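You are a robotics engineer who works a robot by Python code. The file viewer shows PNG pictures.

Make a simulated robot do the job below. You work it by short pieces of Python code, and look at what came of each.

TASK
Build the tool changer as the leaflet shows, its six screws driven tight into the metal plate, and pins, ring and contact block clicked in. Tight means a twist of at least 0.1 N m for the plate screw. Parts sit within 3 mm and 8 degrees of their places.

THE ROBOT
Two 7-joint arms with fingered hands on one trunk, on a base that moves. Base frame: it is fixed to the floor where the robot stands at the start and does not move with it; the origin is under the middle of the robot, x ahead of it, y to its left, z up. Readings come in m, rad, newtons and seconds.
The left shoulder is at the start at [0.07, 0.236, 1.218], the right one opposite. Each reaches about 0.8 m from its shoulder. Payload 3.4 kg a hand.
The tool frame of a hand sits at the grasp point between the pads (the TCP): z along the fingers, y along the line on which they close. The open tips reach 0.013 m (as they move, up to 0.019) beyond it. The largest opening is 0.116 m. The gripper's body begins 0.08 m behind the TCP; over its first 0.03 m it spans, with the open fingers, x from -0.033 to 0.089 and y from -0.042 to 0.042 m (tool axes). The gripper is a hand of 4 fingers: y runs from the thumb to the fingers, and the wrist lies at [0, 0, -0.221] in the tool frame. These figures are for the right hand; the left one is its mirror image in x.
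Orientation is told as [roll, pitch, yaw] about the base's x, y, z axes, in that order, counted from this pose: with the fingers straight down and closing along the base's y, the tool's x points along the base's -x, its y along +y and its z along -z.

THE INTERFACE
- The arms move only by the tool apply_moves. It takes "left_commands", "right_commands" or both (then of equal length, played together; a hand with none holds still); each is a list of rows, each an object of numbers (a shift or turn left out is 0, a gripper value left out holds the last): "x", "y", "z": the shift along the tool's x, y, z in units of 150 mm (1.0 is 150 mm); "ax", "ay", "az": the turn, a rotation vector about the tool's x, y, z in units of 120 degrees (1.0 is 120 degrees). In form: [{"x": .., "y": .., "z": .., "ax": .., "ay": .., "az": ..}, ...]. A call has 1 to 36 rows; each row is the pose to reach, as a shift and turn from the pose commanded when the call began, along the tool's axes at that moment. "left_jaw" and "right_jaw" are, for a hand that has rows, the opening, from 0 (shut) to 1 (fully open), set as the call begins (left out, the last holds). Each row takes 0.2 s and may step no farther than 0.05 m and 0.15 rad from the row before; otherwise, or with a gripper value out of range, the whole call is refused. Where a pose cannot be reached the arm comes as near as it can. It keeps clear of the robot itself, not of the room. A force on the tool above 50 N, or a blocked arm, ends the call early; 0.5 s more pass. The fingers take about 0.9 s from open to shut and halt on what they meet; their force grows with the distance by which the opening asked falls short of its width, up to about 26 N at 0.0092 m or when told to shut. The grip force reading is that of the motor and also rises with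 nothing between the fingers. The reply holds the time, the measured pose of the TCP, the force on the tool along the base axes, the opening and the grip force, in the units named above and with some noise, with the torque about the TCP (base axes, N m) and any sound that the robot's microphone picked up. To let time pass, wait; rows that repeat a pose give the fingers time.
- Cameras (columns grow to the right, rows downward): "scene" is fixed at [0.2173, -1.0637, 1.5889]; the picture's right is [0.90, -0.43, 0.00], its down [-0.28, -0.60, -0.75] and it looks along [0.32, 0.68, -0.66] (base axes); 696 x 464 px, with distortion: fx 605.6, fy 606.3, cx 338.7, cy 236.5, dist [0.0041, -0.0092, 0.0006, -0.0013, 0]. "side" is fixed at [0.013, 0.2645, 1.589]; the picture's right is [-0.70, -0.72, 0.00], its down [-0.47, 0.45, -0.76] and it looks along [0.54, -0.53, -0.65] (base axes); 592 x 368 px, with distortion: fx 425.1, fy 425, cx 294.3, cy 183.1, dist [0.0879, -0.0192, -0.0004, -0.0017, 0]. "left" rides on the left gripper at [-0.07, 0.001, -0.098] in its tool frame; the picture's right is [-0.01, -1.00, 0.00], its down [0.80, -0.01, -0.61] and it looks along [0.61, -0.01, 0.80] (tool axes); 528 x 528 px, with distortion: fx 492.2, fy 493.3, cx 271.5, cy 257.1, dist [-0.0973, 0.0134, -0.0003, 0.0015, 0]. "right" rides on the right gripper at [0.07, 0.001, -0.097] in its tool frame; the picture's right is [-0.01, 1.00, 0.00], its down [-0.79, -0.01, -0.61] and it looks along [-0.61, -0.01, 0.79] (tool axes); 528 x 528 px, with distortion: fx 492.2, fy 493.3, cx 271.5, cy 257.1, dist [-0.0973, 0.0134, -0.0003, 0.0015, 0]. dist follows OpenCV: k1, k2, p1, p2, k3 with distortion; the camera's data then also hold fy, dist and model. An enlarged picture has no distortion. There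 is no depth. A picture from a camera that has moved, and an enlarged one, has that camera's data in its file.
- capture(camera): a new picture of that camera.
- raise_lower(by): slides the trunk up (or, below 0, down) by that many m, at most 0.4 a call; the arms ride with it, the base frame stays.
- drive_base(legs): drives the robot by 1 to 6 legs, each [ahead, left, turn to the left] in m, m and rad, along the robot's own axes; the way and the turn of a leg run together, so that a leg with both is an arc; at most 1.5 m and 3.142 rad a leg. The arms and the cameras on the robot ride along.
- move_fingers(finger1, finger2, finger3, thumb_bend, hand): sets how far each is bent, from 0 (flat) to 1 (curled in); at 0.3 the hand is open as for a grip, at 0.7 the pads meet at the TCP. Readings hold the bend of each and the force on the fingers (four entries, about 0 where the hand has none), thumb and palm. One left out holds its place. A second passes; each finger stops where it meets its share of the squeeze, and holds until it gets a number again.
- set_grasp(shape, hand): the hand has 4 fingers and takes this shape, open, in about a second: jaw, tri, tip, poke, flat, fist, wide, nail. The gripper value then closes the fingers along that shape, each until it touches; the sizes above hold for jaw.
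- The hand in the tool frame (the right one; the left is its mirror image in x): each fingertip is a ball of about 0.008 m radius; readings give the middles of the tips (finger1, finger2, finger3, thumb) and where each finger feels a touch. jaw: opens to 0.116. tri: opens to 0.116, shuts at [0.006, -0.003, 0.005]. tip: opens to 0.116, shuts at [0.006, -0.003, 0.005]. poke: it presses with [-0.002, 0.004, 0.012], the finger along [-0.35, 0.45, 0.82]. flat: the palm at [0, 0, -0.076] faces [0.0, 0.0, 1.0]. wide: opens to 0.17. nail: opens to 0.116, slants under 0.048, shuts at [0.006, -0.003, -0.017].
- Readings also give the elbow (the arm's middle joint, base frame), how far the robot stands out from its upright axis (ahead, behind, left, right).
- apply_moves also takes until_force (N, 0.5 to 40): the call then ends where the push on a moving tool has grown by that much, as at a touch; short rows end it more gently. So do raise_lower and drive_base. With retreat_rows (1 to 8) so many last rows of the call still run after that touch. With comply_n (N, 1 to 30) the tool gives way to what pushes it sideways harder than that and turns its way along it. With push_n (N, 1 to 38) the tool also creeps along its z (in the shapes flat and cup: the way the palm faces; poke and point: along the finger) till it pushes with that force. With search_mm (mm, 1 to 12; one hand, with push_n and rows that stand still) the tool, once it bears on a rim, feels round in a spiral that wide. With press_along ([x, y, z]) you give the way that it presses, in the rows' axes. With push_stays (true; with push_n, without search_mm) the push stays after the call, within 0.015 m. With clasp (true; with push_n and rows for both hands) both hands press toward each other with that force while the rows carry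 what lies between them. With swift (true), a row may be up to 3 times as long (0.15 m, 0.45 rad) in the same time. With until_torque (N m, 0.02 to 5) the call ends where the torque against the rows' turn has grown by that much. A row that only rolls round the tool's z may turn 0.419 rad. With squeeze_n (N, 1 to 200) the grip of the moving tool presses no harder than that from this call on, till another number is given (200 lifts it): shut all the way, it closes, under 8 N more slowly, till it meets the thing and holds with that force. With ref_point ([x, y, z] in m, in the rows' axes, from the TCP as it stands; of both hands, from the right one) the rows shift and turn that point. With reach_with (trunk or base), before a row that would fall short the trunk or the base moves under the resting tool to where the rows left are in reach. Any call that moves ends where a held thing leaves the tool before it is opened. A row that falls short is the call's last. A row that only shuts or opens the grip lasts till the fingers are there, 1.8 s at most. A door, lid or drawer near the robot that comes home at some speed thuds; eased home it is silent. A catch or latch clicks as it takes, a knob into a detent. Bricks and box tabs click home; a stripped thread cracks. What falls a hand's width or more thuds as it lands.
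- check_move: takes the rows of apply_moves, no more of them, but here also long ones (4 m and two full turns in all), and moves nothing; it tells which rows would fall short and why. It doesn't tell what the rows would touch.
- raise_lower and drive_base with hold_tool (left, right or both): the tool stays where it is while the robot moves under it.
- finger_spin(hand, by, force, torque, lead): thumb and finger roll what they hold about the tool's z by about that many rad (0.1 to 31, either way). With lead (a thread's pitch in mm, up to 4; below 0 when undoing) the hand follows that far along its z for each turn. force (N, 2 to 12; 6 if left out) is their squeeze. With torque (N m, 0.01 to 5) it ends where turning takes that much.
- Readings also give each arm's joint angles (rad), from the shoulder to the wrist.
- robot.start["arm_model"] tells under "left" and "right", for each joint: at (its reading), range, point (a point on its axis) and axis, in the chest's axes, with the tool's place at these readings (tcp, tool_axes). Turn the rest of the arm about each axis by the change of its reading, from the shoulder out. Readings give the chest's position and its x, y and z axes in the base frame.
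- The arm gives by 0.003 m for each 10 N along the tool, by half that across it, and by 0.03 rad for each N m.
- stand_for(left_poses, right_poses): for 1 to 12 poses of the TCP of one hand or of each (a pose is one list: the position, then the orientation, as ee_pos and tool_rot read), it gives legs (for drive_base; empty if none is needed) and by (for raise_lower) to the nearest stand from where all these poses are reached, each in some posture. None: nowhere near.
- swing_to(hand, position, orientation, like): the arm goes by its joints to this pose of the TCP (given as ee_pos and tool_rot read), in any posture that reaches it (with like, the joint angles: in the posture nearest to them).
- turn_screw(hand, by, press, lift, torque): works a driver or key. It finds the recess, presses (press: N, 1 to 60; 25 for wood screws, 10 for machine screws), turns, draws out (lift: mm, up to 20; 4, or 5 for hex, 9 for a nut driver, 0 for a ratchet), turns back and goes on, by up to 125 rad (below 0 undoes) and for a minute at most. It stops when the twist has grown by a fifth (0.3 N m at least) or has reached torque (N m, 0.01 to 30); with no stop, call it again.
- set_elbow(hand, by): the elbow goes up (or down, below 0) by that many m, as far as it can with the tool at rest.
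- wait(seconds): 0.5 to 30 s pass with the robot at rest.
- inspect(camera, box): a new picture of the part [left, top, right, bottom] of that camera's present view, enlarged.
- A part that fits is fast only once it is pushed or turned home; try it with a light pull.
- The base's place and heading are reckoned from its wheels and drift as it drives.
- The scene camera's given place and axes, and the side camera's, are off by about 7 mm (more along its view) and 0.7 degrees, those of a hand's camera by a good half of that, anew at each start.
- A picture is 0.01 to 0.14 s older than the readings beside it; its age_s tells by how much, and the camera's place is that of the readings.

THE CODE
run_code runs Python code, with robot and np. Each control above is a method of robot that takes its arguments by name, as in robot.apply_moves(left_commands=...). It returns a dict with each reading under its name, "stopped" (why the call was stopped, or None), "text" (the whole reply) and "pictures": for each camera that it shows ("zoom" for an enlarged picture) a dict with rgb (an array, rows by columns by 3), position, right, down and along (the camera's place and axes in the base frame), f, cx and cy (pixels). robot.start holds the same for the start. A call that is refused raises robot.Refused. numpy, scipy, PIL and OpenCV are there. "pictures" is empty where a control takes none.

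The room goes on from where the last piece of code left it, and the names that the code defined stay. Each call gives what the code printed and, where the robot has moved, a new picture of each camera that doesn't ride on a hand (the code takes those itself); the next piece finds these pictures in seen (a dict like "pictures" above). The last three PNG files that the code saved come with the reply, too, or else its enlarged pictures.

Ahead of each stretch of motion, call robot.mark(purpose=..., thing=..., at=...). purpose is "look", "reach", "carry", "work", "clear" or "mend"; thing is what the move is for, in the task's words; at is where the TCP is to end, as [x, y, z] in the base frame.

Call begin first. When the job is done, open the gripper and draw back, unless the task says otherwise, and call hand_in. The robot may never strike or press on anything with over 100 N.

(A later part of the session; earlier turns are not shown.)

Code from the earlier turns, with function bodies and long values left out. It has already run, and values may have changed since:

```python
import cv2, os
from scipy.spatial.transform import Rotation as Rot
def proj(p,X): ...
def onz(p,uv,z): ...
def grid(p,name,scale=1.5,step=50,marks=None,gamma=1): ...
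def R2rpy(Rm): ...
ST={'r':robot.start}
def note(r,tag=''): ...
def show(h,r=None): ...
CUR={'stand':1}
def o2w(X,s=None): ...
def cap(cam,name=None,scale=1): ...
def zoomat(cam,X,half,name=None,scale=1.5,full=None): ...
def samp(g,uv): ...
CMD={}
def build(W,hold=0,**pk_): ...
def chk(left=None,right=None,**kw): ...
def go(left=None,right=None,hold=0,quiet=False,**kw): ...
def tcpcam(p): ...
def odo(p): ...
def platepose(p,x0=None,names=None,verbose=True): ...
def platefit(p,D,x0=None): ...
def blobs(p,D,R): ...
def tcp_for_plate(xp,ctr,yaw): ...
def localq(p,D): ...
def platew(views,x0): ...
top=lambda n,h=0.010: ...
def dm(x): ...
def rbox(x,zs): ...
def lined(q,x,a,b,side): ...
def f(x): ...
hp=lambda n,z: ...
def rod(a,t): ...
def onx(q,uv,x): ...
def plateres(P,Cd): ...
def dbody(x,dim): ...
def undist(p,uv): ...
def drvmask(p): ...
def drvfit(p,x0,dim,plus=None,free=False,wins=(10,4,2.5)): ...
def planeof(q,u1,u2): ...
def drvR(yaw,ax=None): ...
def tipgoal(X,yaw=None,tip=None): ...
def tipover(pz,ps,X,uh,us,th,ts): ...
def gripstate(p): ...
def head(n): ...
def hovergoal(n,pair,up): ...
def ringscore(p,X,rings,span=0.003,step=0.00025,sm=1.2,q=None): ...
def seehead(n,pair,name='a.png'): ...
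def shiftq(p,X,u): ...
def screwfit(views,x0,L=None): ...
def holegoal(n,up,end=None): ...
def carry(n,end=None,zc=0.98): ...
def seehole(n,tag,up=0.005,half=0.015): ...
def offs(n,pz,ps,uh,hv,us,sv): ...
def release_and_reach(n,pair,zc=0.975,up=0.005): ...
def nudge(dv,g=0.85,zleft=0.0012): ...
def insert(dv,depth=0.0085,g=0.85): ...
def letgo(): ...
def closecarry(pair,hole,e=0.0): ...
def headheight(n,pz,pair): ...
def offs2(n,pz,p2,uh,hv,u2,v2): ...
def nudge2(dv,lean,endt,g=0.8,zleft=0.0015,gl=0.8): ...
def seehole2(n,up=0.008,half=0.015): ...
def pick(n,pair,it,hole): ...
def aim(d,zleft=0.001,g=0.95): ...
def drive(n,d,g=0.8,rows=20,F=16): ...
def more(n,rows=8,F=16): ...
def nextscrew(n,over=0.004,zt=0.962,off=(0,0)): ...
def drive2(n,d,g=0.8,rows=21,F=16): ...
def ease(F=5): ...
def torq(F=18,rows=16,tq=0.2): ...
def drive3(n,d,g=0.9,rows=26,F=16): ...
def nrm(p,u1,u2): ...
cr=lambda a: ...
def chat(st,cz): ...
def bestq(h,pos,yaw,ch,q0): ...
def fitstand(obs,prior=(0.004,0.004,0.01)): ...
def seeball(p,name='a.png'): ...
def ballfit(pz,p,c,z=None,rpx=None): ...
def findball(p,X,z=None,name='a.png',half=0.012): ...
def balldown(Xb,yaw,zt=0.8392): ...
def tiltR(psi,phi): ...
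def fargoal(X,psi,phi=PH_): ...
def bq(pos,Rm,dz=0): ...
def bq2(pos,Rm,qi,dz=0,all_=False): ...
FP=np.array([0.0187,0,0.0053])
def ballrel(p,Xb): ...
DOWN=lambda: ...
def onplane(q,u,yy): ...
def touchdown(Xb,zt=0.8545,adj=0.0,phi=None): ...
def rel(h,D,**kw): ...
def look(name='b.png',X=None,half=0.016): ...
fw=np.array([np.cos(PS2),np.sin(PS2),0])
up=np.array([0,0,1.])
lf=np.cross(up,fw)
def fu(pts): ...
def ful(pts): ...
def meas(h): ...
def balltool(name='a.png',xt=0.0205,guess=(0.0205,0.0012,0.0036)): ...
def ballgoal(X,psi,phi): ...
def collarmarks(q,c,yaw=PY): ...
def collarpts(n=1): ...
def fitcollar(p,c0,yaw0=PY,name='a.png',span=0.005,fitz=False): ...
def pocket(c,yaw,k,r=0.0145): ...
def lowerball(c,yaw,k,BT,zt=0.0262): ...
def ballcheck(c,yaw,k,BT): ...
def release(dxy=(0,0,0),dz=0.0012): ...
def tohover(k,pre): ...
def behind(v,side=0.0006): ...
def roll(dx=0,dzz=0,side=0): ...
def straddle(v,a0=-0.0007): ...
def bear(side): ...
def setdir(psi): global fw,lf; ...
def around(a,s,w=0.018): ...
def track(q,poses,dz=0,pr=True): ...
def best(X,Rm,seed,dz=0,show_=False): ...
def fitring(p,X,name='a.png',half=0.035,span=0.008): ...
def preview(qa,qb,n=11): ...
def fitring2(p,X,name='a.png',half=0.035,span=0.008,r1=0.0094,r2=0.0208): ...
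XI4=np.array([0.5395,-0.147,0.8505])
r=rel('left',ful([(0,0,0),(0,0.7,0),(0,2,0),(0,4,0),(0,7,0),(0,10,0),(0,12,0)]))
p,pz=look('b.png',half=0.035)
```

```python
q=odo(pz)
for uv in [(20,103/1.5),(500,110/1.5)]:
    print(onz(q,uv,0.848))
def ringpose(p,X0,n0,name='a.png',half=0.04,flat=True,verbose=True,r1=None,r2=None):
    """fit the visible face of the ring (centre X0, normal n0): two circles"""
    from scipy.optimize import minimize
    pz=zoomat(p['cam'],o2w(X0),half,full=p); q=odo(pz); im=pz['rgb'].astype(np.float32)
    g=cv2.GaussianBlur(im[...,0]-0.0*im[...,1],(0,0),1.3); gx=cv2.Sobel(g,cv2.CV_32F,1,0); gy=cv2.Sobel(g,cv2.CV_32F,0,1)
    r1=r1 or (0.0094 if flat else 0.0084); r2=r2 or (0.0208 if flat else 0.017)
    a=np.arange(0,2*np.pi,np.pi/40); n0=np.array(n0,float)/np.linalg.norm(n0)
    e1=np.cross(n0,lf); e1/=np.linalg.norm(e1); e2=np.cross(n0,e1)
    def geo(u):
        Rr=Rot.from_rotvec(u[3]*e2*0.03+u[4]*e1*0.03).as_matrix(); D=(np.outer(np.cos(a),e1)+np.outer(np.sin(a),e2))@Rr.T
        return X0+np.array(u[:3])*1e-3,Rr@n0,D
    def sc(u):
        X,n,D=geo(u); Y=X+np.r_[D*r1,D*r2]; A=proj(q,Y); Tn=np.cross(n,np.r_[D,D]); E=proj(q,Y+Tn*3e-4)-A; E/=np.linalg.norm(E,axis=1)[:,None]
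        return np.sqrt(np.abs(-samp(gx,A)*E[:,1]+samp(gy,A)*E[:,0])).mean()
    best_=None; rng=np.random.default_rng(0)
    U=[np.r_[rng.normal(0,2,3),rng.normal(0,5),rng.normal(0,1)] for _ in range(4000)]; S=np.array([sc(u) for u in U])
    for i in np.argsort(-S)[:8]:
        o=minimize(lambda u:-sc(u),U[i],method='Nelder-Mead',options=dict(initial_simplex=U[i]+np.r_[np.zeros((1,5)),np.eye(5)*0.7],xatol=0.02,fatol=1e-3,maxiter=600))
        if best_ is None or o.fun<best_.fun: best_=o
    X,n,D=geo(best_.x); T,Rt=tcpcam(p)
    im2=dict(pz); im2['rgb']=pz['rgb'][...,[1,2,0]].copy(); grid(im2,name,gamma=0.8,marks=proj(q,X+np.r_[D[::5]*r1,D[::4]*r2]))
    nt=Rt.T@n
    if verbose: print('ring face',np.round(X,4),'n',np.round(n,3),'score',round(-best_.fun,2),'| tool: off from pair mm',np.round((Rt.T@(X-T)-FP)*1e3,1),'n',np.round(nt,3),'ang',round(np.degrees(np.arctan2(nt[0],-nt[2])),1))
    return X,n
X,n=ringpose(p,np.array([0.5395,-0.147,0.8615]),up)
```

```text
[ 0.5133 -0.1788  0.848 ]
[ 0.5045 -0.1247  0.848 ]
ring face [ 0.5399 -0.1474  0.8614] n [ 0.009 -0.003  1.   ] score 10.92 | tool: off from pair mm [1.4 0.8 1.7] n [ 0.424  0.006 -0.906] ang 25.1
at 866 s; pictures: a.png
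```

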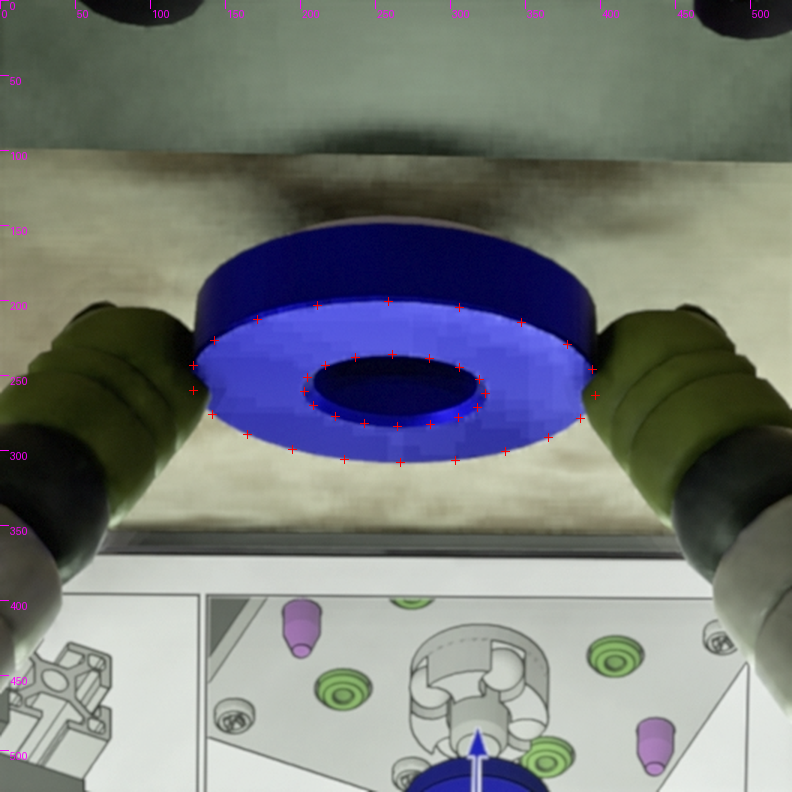

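```python
p=cap('left'); pz=zoomat('left',o2w(np.array([0.5378,-0.147,0.8584])),0.035,full=p); q=odo(pz)
E=[onz(q,uv,0.848) for uv in [(20,103),(500,110)]]; print(E,[(e-X)@fw for e in E])
dE=np.mean([(e-X)@fw for e in E])*1e3; s=dE-13; print('shift',s)
assert 8<s<17
robot.mark(purpose='mend',thing='red ring',at=list(np.array(ST['r']['left_ee_pos'])+fw*s*1e-3-[0,0,0.006]))
r=rel('left',ful([(1,0,0),(s*0.3,0,0),(s*0.6,0,0),(s*0.85,-0.3,0),(s,-1.2,0),(s,-2.4,0),(s,-3.6,0),(s,-4.8,0),(s,-6,0)]))
p,pz=look('b.png',half=0.035)
X,n=ringpose(p,X+fw*s*1e-3-[0,0,0.005],up*1-0.12*fw)
```

```text
[array([ 0.5204, -0.1794,  0.848 ]), array([ 0.5117, -0.1222,  0.848 ])] [np.float64(0.024317309554349346), np.float64(0.02374561306317245)]
shift 11.031461308760896
left t 868.4 stop None pos [ 0.5095 -0.1526  0.8543] rot [ 0.001  0.426 -2.981] F [1.5, -1.2, 0.7] T [0.01, 0.0, -0.01] w 0.1697 gf 2.7 ff [0.0, 2.5, 2.2, 0.1, 0.1, 0.0]
    left joints allow a turn about the tool's z of: [4.014, -3.84] | stops so far: 1, the hardest at 64 N
   tips [[0.0199, 0.0272, 0.007], [0.0188, -0.0265, 0.0068]] touch [None, [0.019, 0.0209, 0.0069], [0.0174, -0.0198, 0.0071], None]
pair at [ 0.5286 -0.1486  0.8563]
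ring face [ 0.5334 -0.1488  0.8542] n [0.398 0.056 0.916] score 9.19 | tool: off from pair mm [3.4 1.  3.9] n [ 0.745  0.007 -0.667] ang 48.1
at 868 s; pictures: scene, side, b.png, a.png
```

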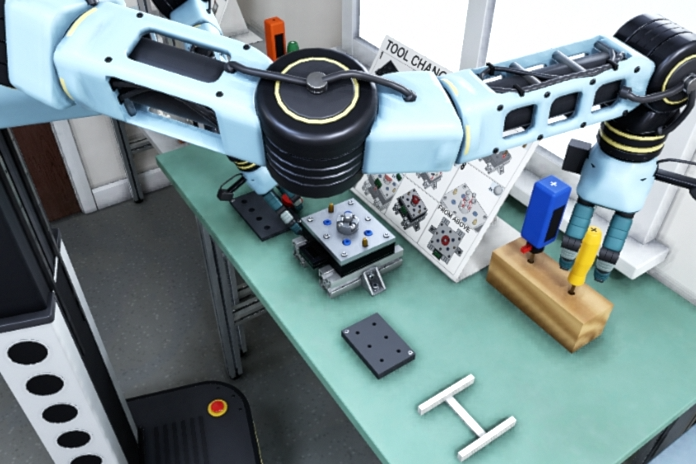

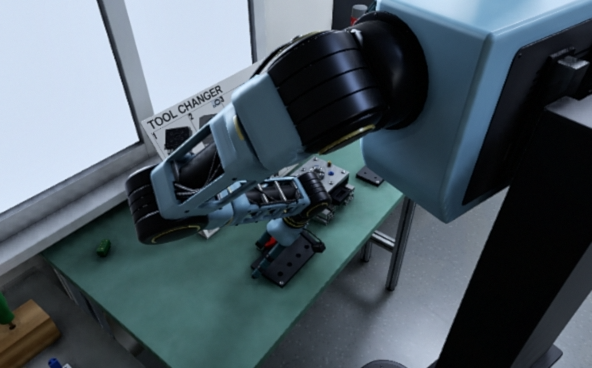

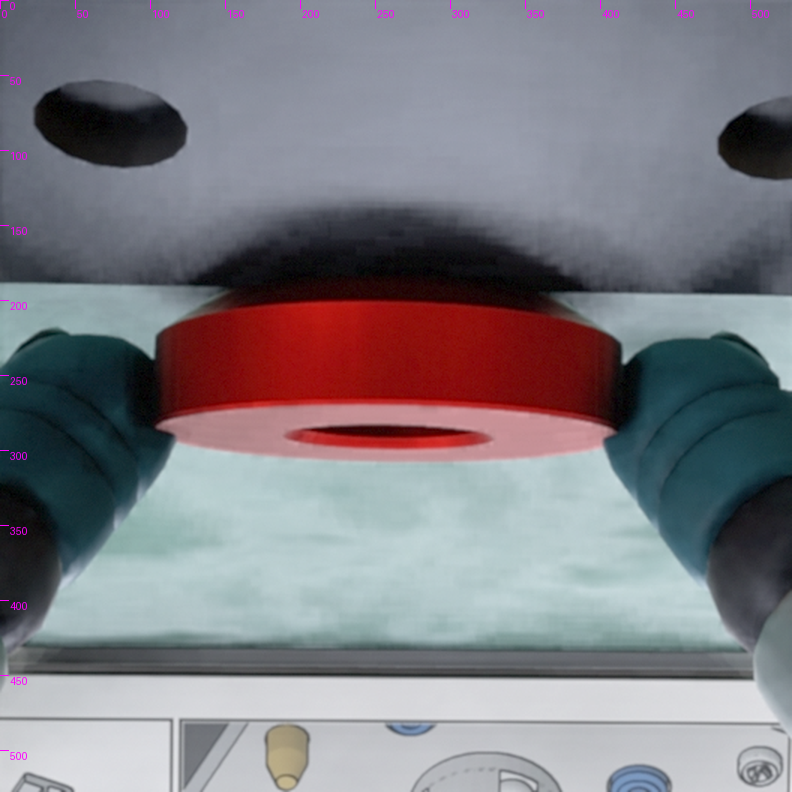

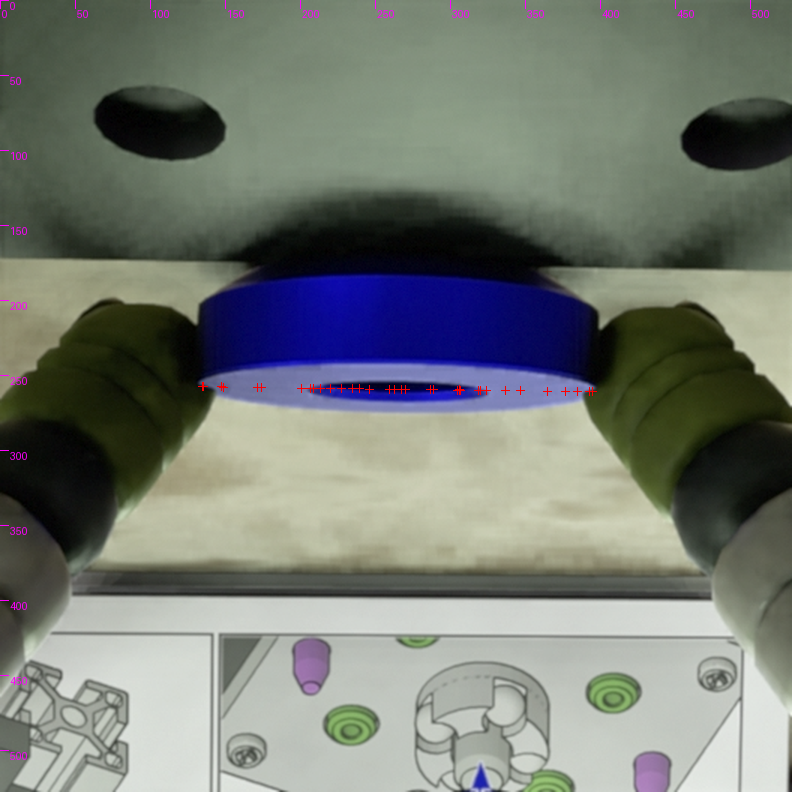

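```python
robot.mark(purpose='mend',thing='red ring',at=list(np.array(ST['r']['left_ee_pos'])-[0,0,0.0038]))
r=rel('left',ful([(0,-0.8,0),(0,-1.8,0),(0,-2.8,0),(0,-3.8,0)]))
p,pz=look('b.png',half=0.035)
```

```text
left t 869.7 stop None pos [ 0.5089 -0.1534  0.8505] rot [ 0.     0.429 -2.982] F [-0.4, -0.3, 2.0] T [0.01, -0.01, 0.0] w 0.1697 gf 2.2 ff [0.0, 2.2, 2.7, 0.0, 0.0, 0.0]
    left joints allow a turn about the tool's z of: [4.014, -3.84] | stops so far: 1, the hardest at 64 N
   tips [[0.0199, 0.0272, 0.007], [0.0188, -0.0265, 0.0068]] touch [None, [0.0184, 0.0212, 0.0075], [0.0175, -0.0199, 0.0066], None]
pair at [ 0.5285 -0.1492  0.8521]
at 870 s; pictures: scene, side, b.png
```

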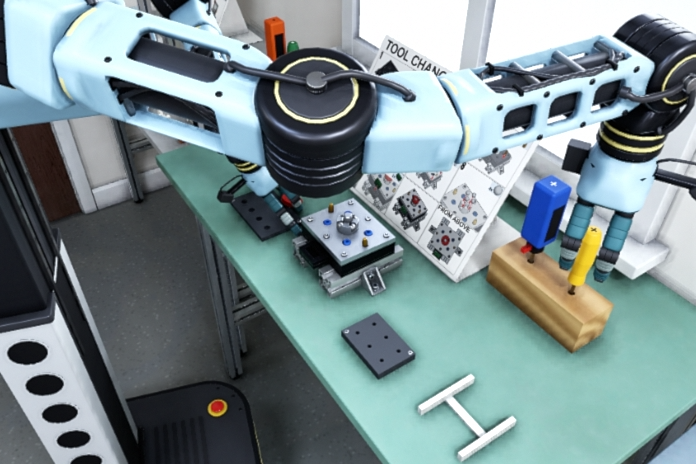

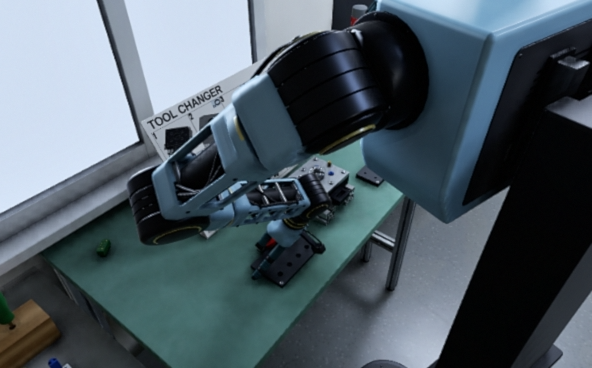

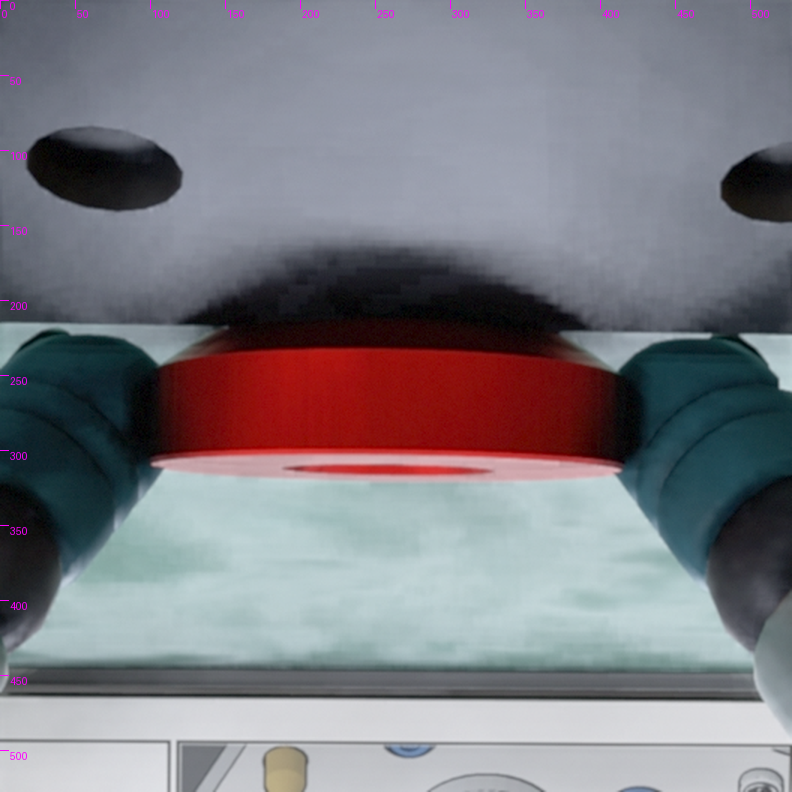

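```python
T0,R0=tcpcam(p); CMD['left']=(T0,R0)
FR=np.array([0.0193,0,0.0069])
P0=T0+R0@FR; print(P0,R2rpy(R0))
# tray corners from the side camera (rough)
ps=seen['side']; ps['cam']='side'; ps['stand']=CUR['stand']
pzs=zoomat('side',o2w(np.array([0.47,-0.15,0.848])),0.10); qs=odo(pzs)
grid(pzs,'c.png',gamma=0.6,marks=proj(qs,[[0.465,-0.09,0.848],[0.5204,-0.1794,0.848],[0.5117,-0.1222,0.848]]))
def flippath(P0,P1,a0,a1,n=30,zl=0.03):
    W=[]
    for s in np.linspace(0,1,13)[1:]:
        sr=np.clip((s-0.06)/0.94,0,1)
        P=P0+(P1-P0)*np.array([sr,sr,s])+up*zl*np.sin(np.pi*s**0.6)
        Rm=tiltR(a0[0]+(a1[0]-a0[0])*sr,a0[1]+(a1[1]-a0[1])*sr); W.append((P-Rm@FR,Rm))
    return W
PSF,PHF=-1.42,np.radians(72)
P1=np.array([0.468,-0.092,0.890])
W=[(T0+up*0.008,R0)]+flippath(P0+up*0.008,P1,(-2.982,-0.428),(PSF,PHF))
r=chk(left=W,v=0.02,w=0.085,rad=0.01)
PS=build({'left':W},v=0.02,w=0.085,rad=0.01)['left']
for T,Rm in PS[::3]:
    pts=np.array([[-0.0187,0.093,-0.012],[-0.0187,-0.093,-0.012],FR,[-0.07,0,-0.098],[0.04,0,-0.1],[0,0,-0.221]])@Rm.T+T
    print(np.round(pts[:2].ravel(),3),np.round(pts[2],3),np.round(pts[3:,2],3))
print(track(np.array(ST['r']['left_joint angles']),PS))
```

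```text
[ 0.5297 -0.149   0.8509] [-0.0008  0.4285 -2.9836]
30 rows: every row is in reach
left fingertips at the last pose, as now bent (base frame): [[0.558, -0.073, 0.933], [0.494, -0.089, 0.891], [0.441, -0.097, 0.891], [0.375, -0.101, 0.933]]
[ 0.502 -0.247  0.859  0.473 -0.064  0.859] [ 0.53  -0.149  0.858] [0.916 0.964 1.057]
[ 0.511 -0.245  0.895  0.458 -0.067  0.894] [ 0.525 -0.144  0.887] [0.962 0.995 1.1  ]
[ 0.524 -0.239  0.91   0.441 -0.072  0.91 ] [ 0.518 -0.138  0.895] [0.99  1.004 1.12 ]
[ 0.537 -0.228  0.921  0.427 -0.078  0.921] [ 0.511 -0.132  0.899] [1.011 1.004 1.128]
[ 0.549 -0.213  0.929  0.415 -0.084  0.929] [ 0.504 -0.125  0.901] [1.025 0.998 1.126]
[ 0.56  -0.193  0.934  0.406 -0.088  0.934] [ 0.498 -0.119  0.9  ] [1.034 0.987 1.114]
[ 0.567 -0.169  0.937  0.398 -0.092  0.936] [ 0.491 -0.113  0.899] [1.036 0.972 1.094]
[ 0.571 -0.142  0.937  0.391 -0.095  0.937] [ 0.484 -0.107  0.896] [1.033 0.954 1.066]
[ 0.569 -0.113  0.936  0.384 -0.097  0.936] [ 0.477 -0.101  0.894] [1.025 0.934 1.032]
[ 0.563 -0.083  0.933  0.377 -0.099  0.933] [ 0.47  -0.094  0.891] [1.013 0.912 0.994]
    [ 0.468 -0.091  0.91 ] [-0.18  0.99 -0.78  1.47  2.77 -0.83 -0.89] margin 0.09 j5 worst 0.09 0.0
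[-0.1779  0.9865 -0.7797  1.47    2.7745 -0.8263 -0.8923]
at 870 s; pictures: scene, side, c.png
```

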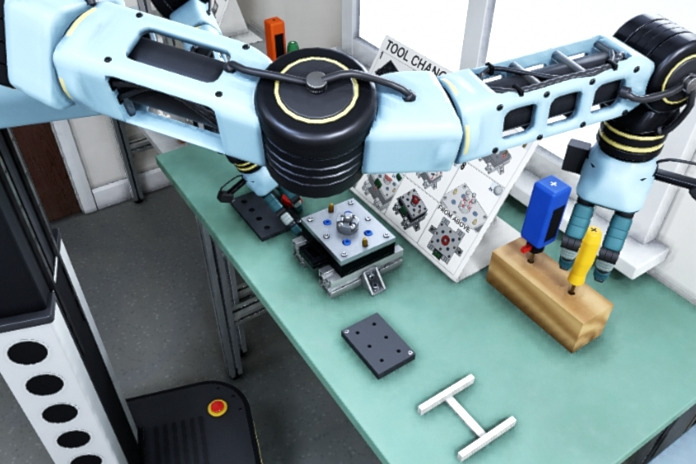

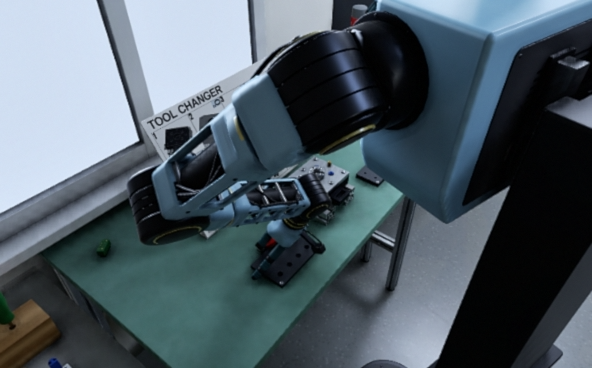

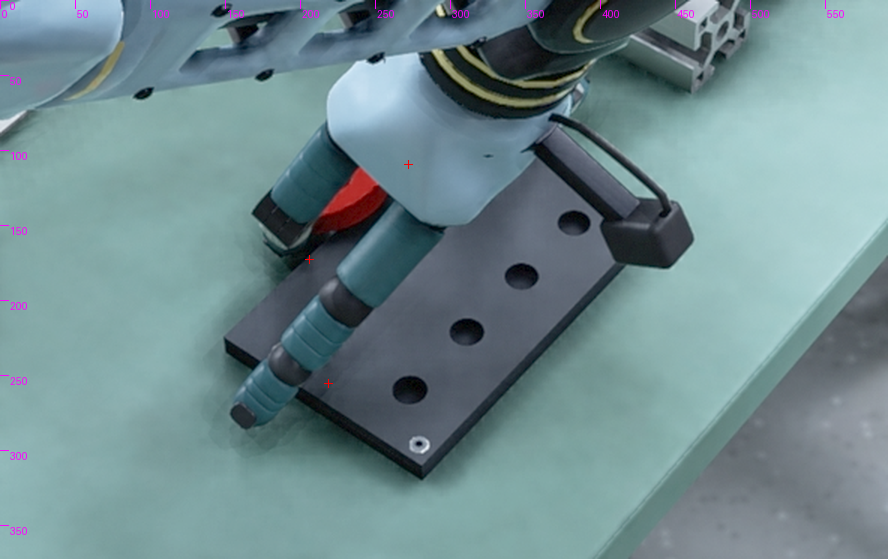

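```python
print([np.round(onz(qs,uv,0.848),4) for uv in [(150,226),(281,309)]])
P1=np.array([0.470,-0.089,0.890])
W=[(T0+up*0.008,R0)]+flippath(P0+up*0.008,P1,(-2.982,-0.428),(PSF,PHF))
robot.mark(purpose='mend',thing='red ring',at=list(W[-1][0]))
r=go(left=W,v=0.015,w=0.085,rad=0.01)
setdir(PSF)
p,pz=look('b.png',half=0.04); grid(p,'a.png',gamma=0.7)
```

```text
[array([ 0.5049, -0.0767,  0.848 ]), array([ 0.4175, -0.0901,  0.848 ])]
left t 877.2 stop None pos [ 0.469  -0.0876  0.9113] rot [-0.009 -1.261 -1.407] F [0.6, -0.7, 0.2] T [0.0, -0.01, -0.01] w 0.1697 gf 1.8 ff [0.0, 1.8, 2.0, 0.0, 0.1, 0.1]
    left joints allow a turn about the tool's z of: [2.443, -3.84] | stops so far: 1, the hardest at 64 N
    err mm [-0.9  0.8  0.8] mrad [-4.7  2.   4.4] q [-0.283, 0.927, -0.606, 1.468, 2.627, -0.869, -0.803] elb [0.2566, 0.2038, 1.2116] chest z 1.3896
pair at [ 0.4693 -0.0876  0.8907]
at 877 s; pictures: scene, side, b.png, a.png
```

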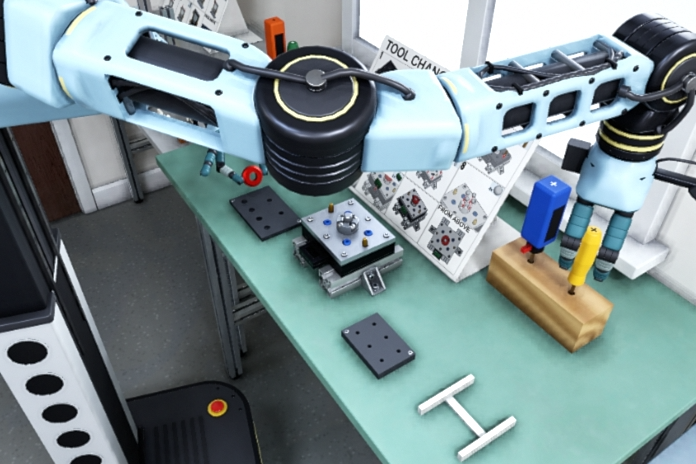

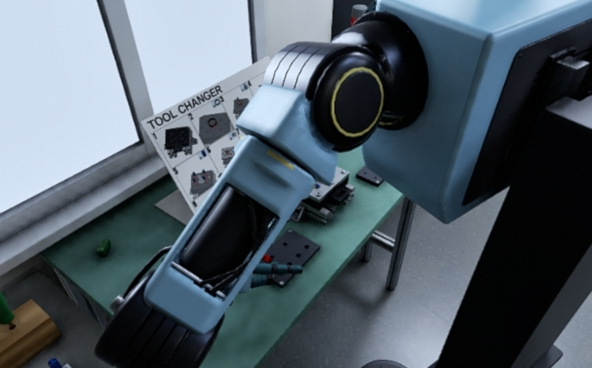

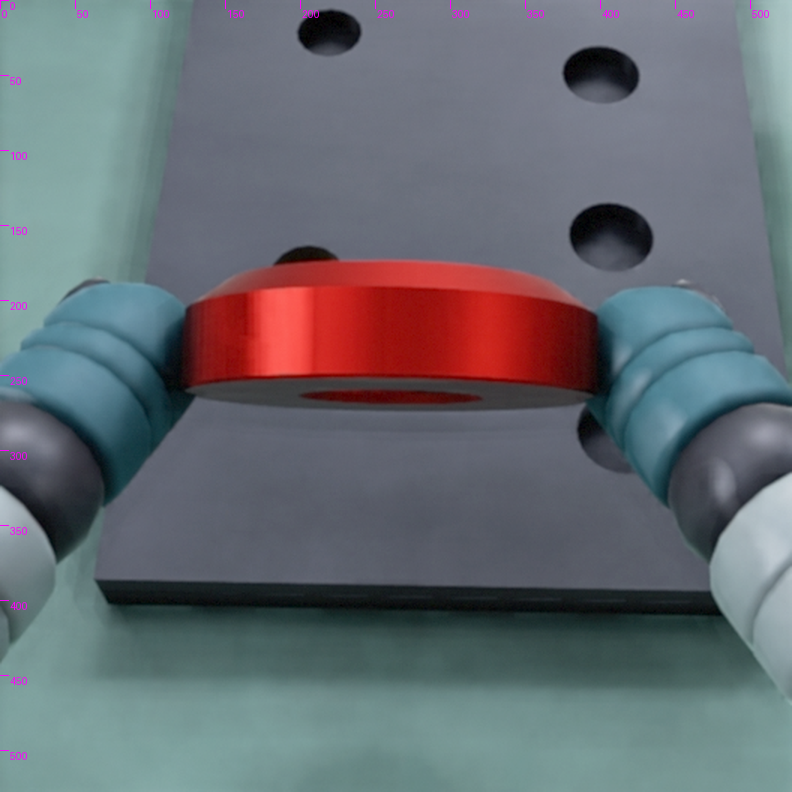

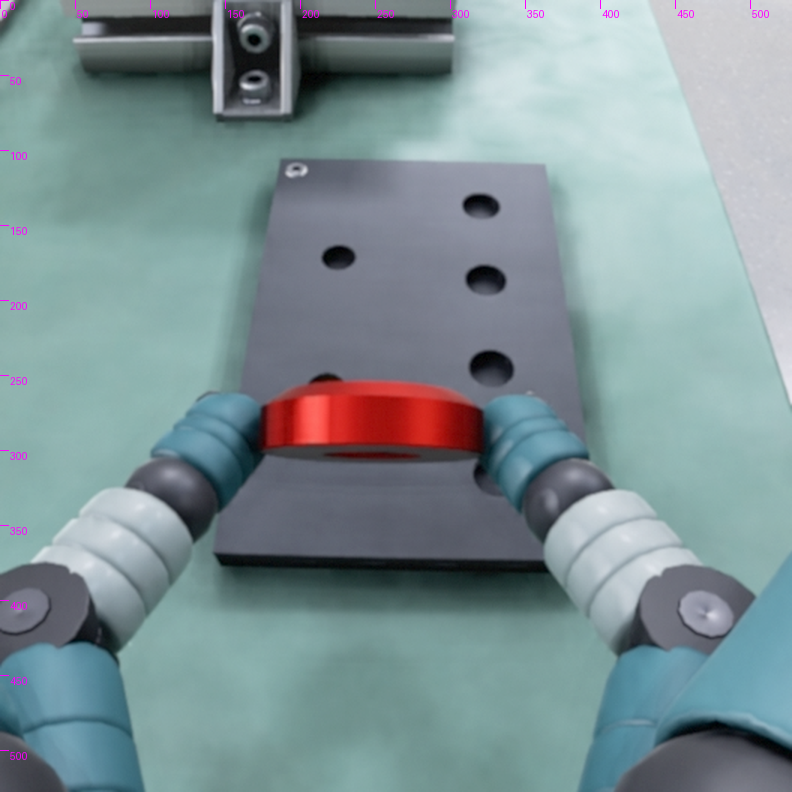

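```python
q=odo(pz); E=[onz(q,uv,0.848) for uv in [(66,386),(470,393.5)]]; print(E, np.arctan2(*(E[0]-E[1])[[1,0]]))
T,Rt=tcpcam(p); Pa=T+Rt@FR; dedge=np.mean([(Pa-e)@fw for e in E]); print('axis inside edge by',dedge,'height',Pa[2]-0.848)
hc=2.7
def arcpt(al,cin=11.5):  # axis (inside edge, above tray) for ring tilt al
    a=np.radians(al); return cin-(21*np.cos(a)-hc*np.sin(a)),21*np.sin(a)+hc*np.cos(a)
a0=np.array([dedge*1e3,(Pa[2]-0.848)*1e3]); s=np.array(arcpt(63))
pts=[a0+(s+[0,3]-a0)*t for t in (0.12,0.4,0.7,0.92)]+[s+[0,2],s+[0,0.3]]+[np.array(arcpt(al))-[0,0.3] for al in (60,55,49,43,37,32)]
print(np.round(pts,1))
D=[(x[0]-a0[0],x[1]-a0[1],0) for x in pts]
robot.mark(purpose='mend',thing='red ring',at=list(np.array(ST['r']['left_ee_pos'])+ful(D)[-1]))
r=rel('left',ful(D))
p,pz=look('b.png',half=0.04)
T,Rt=tcpcam(p); Pa=T+Rt@FR; print('axis',np.mean([(Pa-e)@fw for e in E]),Pa[2]-0.848)
```

```text
[array([ 0.506 , -0.0768,  0.848 ]), array([ 0.4313, -0.0871,  0.848 ])] 0.13755311205177032
axis inside edge by 0.006994448283900214 height 0.04166656642833477
[[ 6.7 39.4]
 [ 5.9 34.2]
 [ 5.2 28.6]
 [ 4.6 24.4]
 [ 4.4 21.9]
 [ 4.4 20.2]
 [ 3.3 19.2]
 [ 1.7 18.5]
 [-0.2 17.3]
 [-2.  16. ]
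 [-3.6 14.5]
 [-4.9 13.1]]
left t 880.1 stop None pos [ 0.467  -0.0771  0.8841] rot [-0.011 -1.261 -1.407] F [-1.0, 0.8, 0.6] T [-0.01, 0.01, 0.05] w 0.1697 gf 2.4 ff [0.1, 2.1, 2.1, 0.0, 0.0, 0.0]
    left joints allow a turn about the tool's z of: [2.443, -3.84] | stops so far: 1, the hardest at 64 N
   tips [[0.0199, 0.0272, 0.007], [0.0188, -0.0265, 0.0068]] touch [None, [0.0191, 0.0208, 0.0065], [0.0187, -0.0202, 0.0068], None]
pair at [ 0.4665 -0.0746  0.8619]
axis -0.006223915553813509 0.01286184370555521
at 880 s; pictures: scene, side, b.png
```

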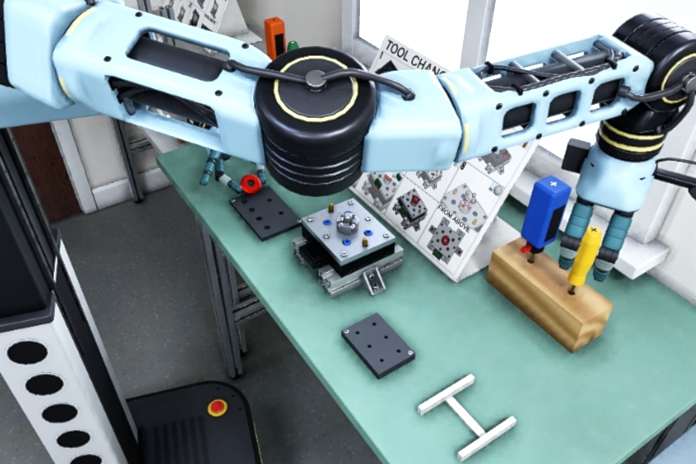

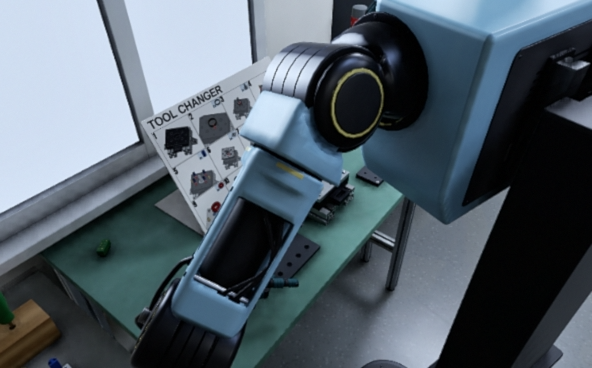

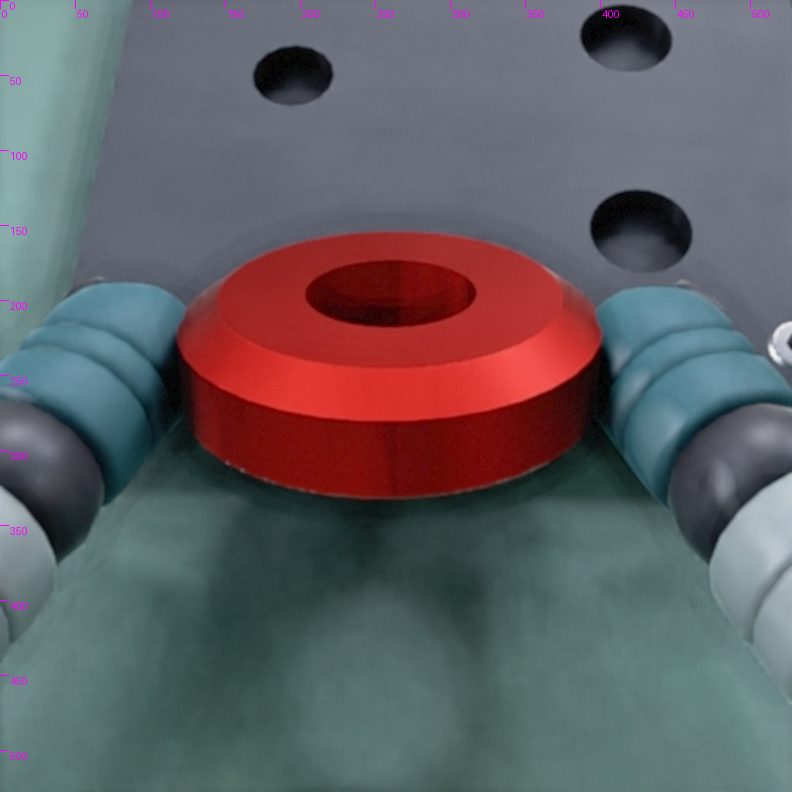

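```python
al=np.radians(32); n0=np.cos(al)*up+np.sin(al)*fw
X,n=ringpose(p,Pa+n0*0.0083,n0,flat=False)
print('tilt',np.degrees(np.arctan2(n@fw,n@up)),'top face above axis',(X-Pa)@n*1e3,'along',(X-Pa)@np.cross(lf,n)*1e3)
```

```text
ring face [ 0.468  -0.0796  0.869 ] n [ 0.089 -0.541  0.836] score 10.96 | tool: off from pair mm [-8.3  0.7  2.7] n [-0.965  0.003  0.263] ang -105.2
tilt 33.227742054450246 top face above axis 8.853605111122832 along -1.2990648652668788
at 880 s; pictures: a.png
```

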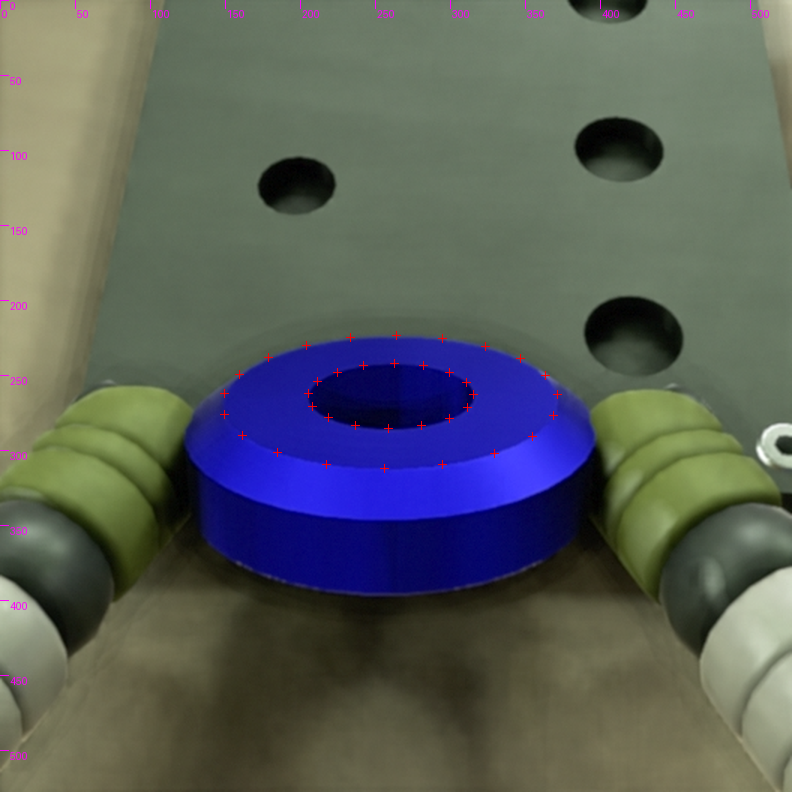

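```python
def arc2(al): a=np.radians(al); return np.array([-(20*np.cos(a)-2.2*np.sin(a)),20*np.sin(a)+2.2*np.cos(a)])
D=[tuple(arc2(a)-arc2(33.2))+(0,) for a in (31,26,20,14,8,4,1.5)]; print(np.round(D,1))
robot.mark(purpose='mend',thing='red ring',at=list(np.array(ST['r']['left_ee_pos'])+ful(D)[-1]))
r=rel('left',ful(D))
p,pz=look('b.png',half=0.04)
T,Rt=tcpcam(p); Pa=T+Rt@FR; print('axis',np.mean([(Pa-e)@fw for e in E]),Pa[2]-0.848)
X,n=ringpose(p,Pa+up*0.0088,up,flat=False)
print('tilt',np.degrees(np.arctan2(n@fw,n@up)),'top face above axis',(X-Pa)@n*1e3,'along',(X-Pa)@np.cross(lf,n)*1e3)
```

```text
[[ -0.5  -0.6   0. ]
 [ -1.5  -2.    0. ]
 [ -2.5  -3.9   0. ]
 [ -3.3  -5.8   0. ]
 [ -4.   -7.8   0. ]
 [ -4.3  -9.2   0. ]
 [ -4.4 -10.1   0. ]]
left t 881.6 stop None pos [ 0.4667 -0.0718  0.874 ] rot [-0.011 -1.261 -1.407] F [-0.6, 0.2, -0.2] T [-0.04, -0.04, -0.01] w 0.1697 gf 2.1 ff [0.0, 1.8, 1.8, 0.0, 0.0, 0.1]
    left joints allow a turn about the tool's z of: [2.269, -4.014] | stops so far: 1, the hardest at 64 N
   tips [[0.0199, 0.0272, 0.007], [0.0188, -0.0265, 0.0068]] touch [None, [0.0184, 0.0203, 0.0079], [0.0195, -0.0199, 0.0075], None]
pair at [ 0.4632 -0.0721  0.8526]
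axis -0.009227945324785432 0.0035006933569869947
ring face [ 0.4642 -0.0734  0.8606] n [ 0.011 -0.066  0.998] score 16.18 | tool: off from pair mm [-8.1  0.8 -1.1] n [-0.97  -0.002 -0.245] ang -75.8
tilt 3.809843739246116 top face above axis 9.1237461356063 along -0.511430511485665
at 882 s; pictures: scene, side, b.png, a.png
```

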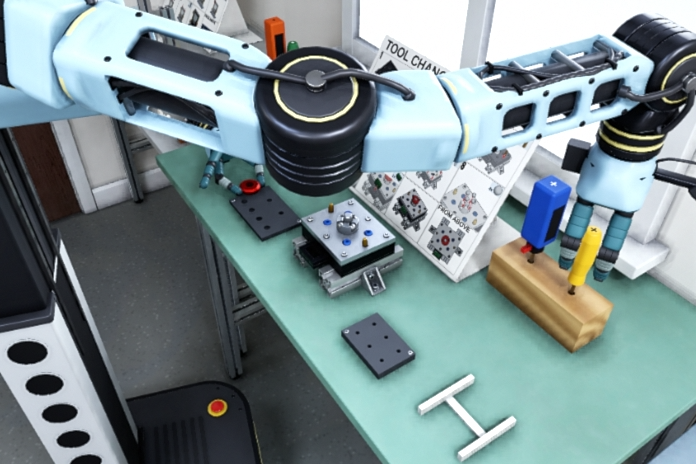

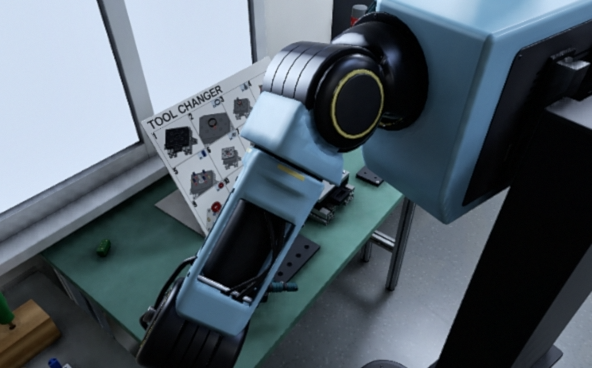

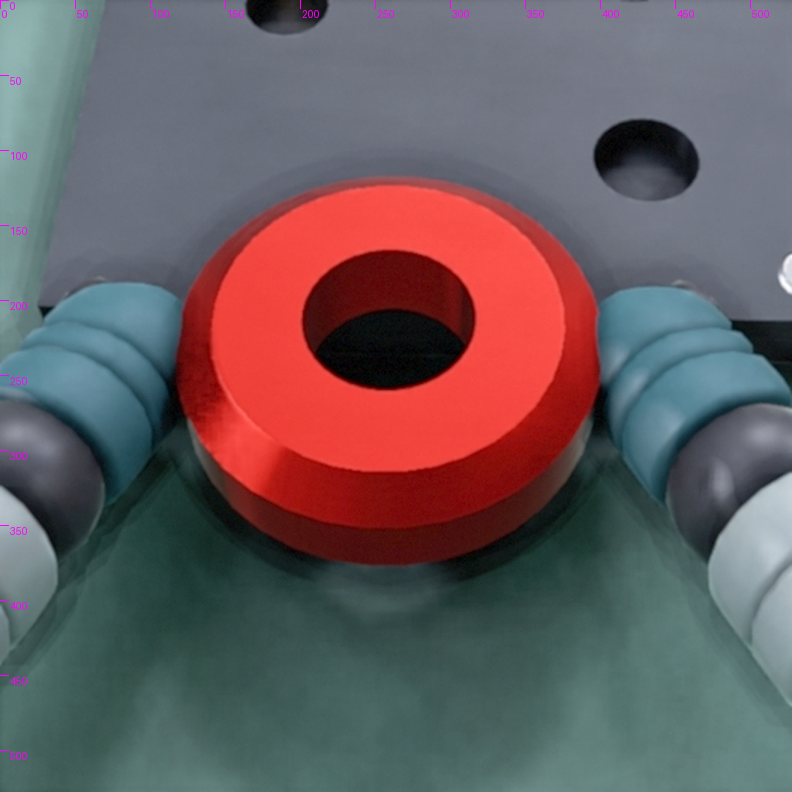

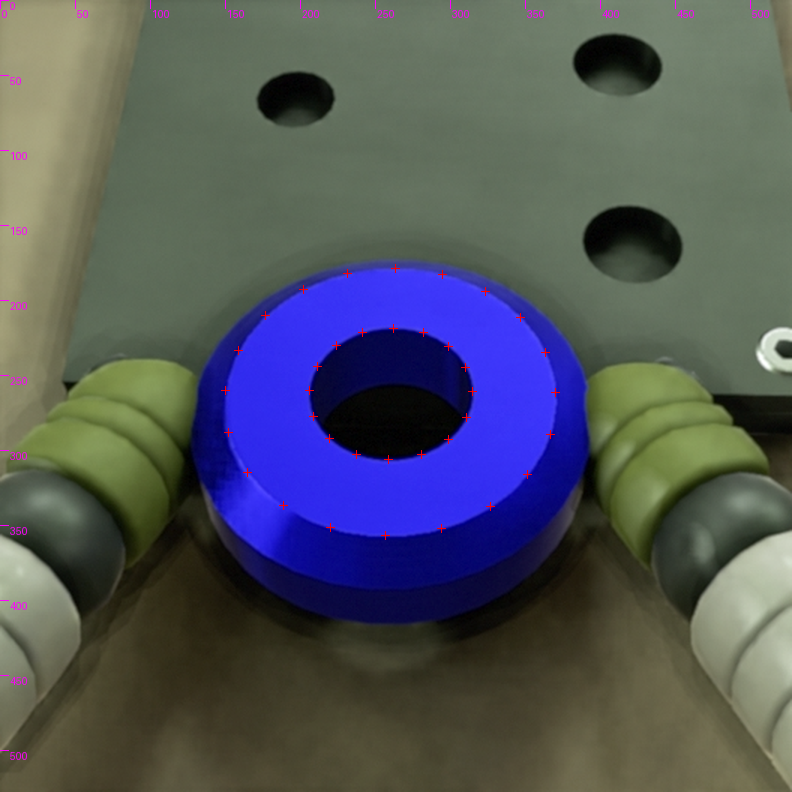

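```python
CMD['left']=(T,Rt)
RO=Rt.T@(X-n*0.011-T)   # ring bottom centre in the tool frame
NO=Rt.T@n; print('ring bottom in tool',RO,NO)
PSR=-1.45; PHR=np.radians(76); RR_=tiltR(PSR,PHR); print('ring normal at the rod',RR_@NO)
setdir(PSR)
COL=np.array([0.557,-0.3425,0.917])
def ringgoal(Xb,Rm=None): Rm=RR_ if Rm is None else Rm; return (np.array(Xb)-Rm@RO,Rm)
W=[(T+up*0.02,Rt),ringgoal([0.50,-0.15,0.955]),ringgoal(COL+up*0.046-fw*0.065)]
r=chk(left=W+[ringgoal(COL+up*0.04),ringgoal(COL+up*0.018)],v=0.03,w=0.085,rad=0.04)
```

```text
ring bottom in tool [0.0212 0.0008 0.0069] [-0.9696 -0.0019 -0.2446]
ring normal at the rod [-0.0022  0.0025  1.    ]
14 rows: every row is in reach
left fingertips at the last pose, as now bent (base frame): [[0.651, -0.323, 0.98], [0.586, -0.34, 0.939], [0.534, -0.346, 0.938], [0.467, -0.346, 0.979]]
at 882 s; pictures: scene, side
```

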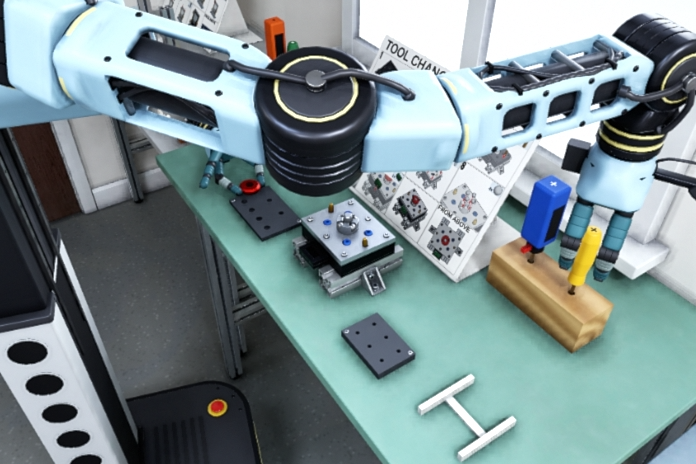

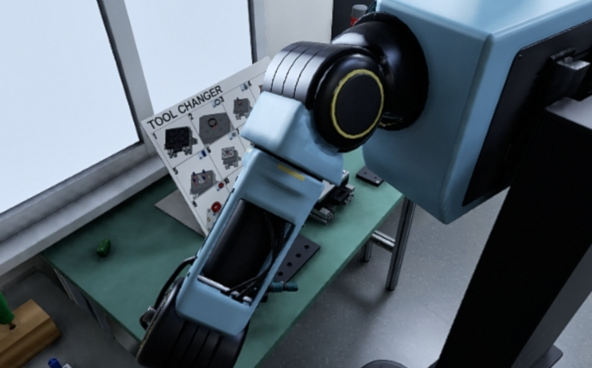

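```python
robot.mark(purpose='carry',thing='red ring',at=list(W[-1][0]))
r=go(left=W,v=0.02,w=0.085,rad=0.04)
p=cap('left'); grid(p,'b.png',gamma=0.8); T,Rt=tcpcam(p)
c,yw=fitcollar(p,COL,0.12,'c.png',fitz=True)
c0_,yw=fitcollar(p,COL,0.12,'c.png')
X,n=ringpose(p,T+Rt@(RO+NO*0.011),up,flat=False)
```

```text
left t 886.2 stop None pos [ 0.5526 -0.2757  0.9864] rot [ 0.021 -1.322 -1.469] F [-0.8, -0.6, -0.6] T [0.01, -0.02, 0.0] w 0.1697 gf 2.3 ff [0.1, 1.9, 2.0, 0.0, 0.0, 0.1]
    left joints allow a turn about the tool's z of: [2.793, -3.665] | stops so far: 1, the hardest at 64 N
    err mm [4.5 0.9 1.1] mrad [ 5.  -4.6  1.4] q [0.093, 0.621, -0.75, 1.585, 2.129, -0.628, -0.216] elb [0.3142, 0.1272, 1.1585] chest z 1.3918
collar [ 0.5562 -0.3433  0.9165] shift mm [-0.77 -0.77 -0.46] yaw 0.113 score 11.25
collar [ 0.5562 -0.3429  0.917 ] shift mm [-0.82 -0.37  0.  ] yaw 0.113 score 10.98
ring face [ 0.551  -0.278   0.9727] n [ 0.01  -0.099  0.995] score 13.65 | tool: off from pair mm [-8.1  0.9 -0.3] n [-0.989  0.003 -0.148] ang -81.5
at 886 s; pictures: scene, side, b.png, c.png, a.png
```

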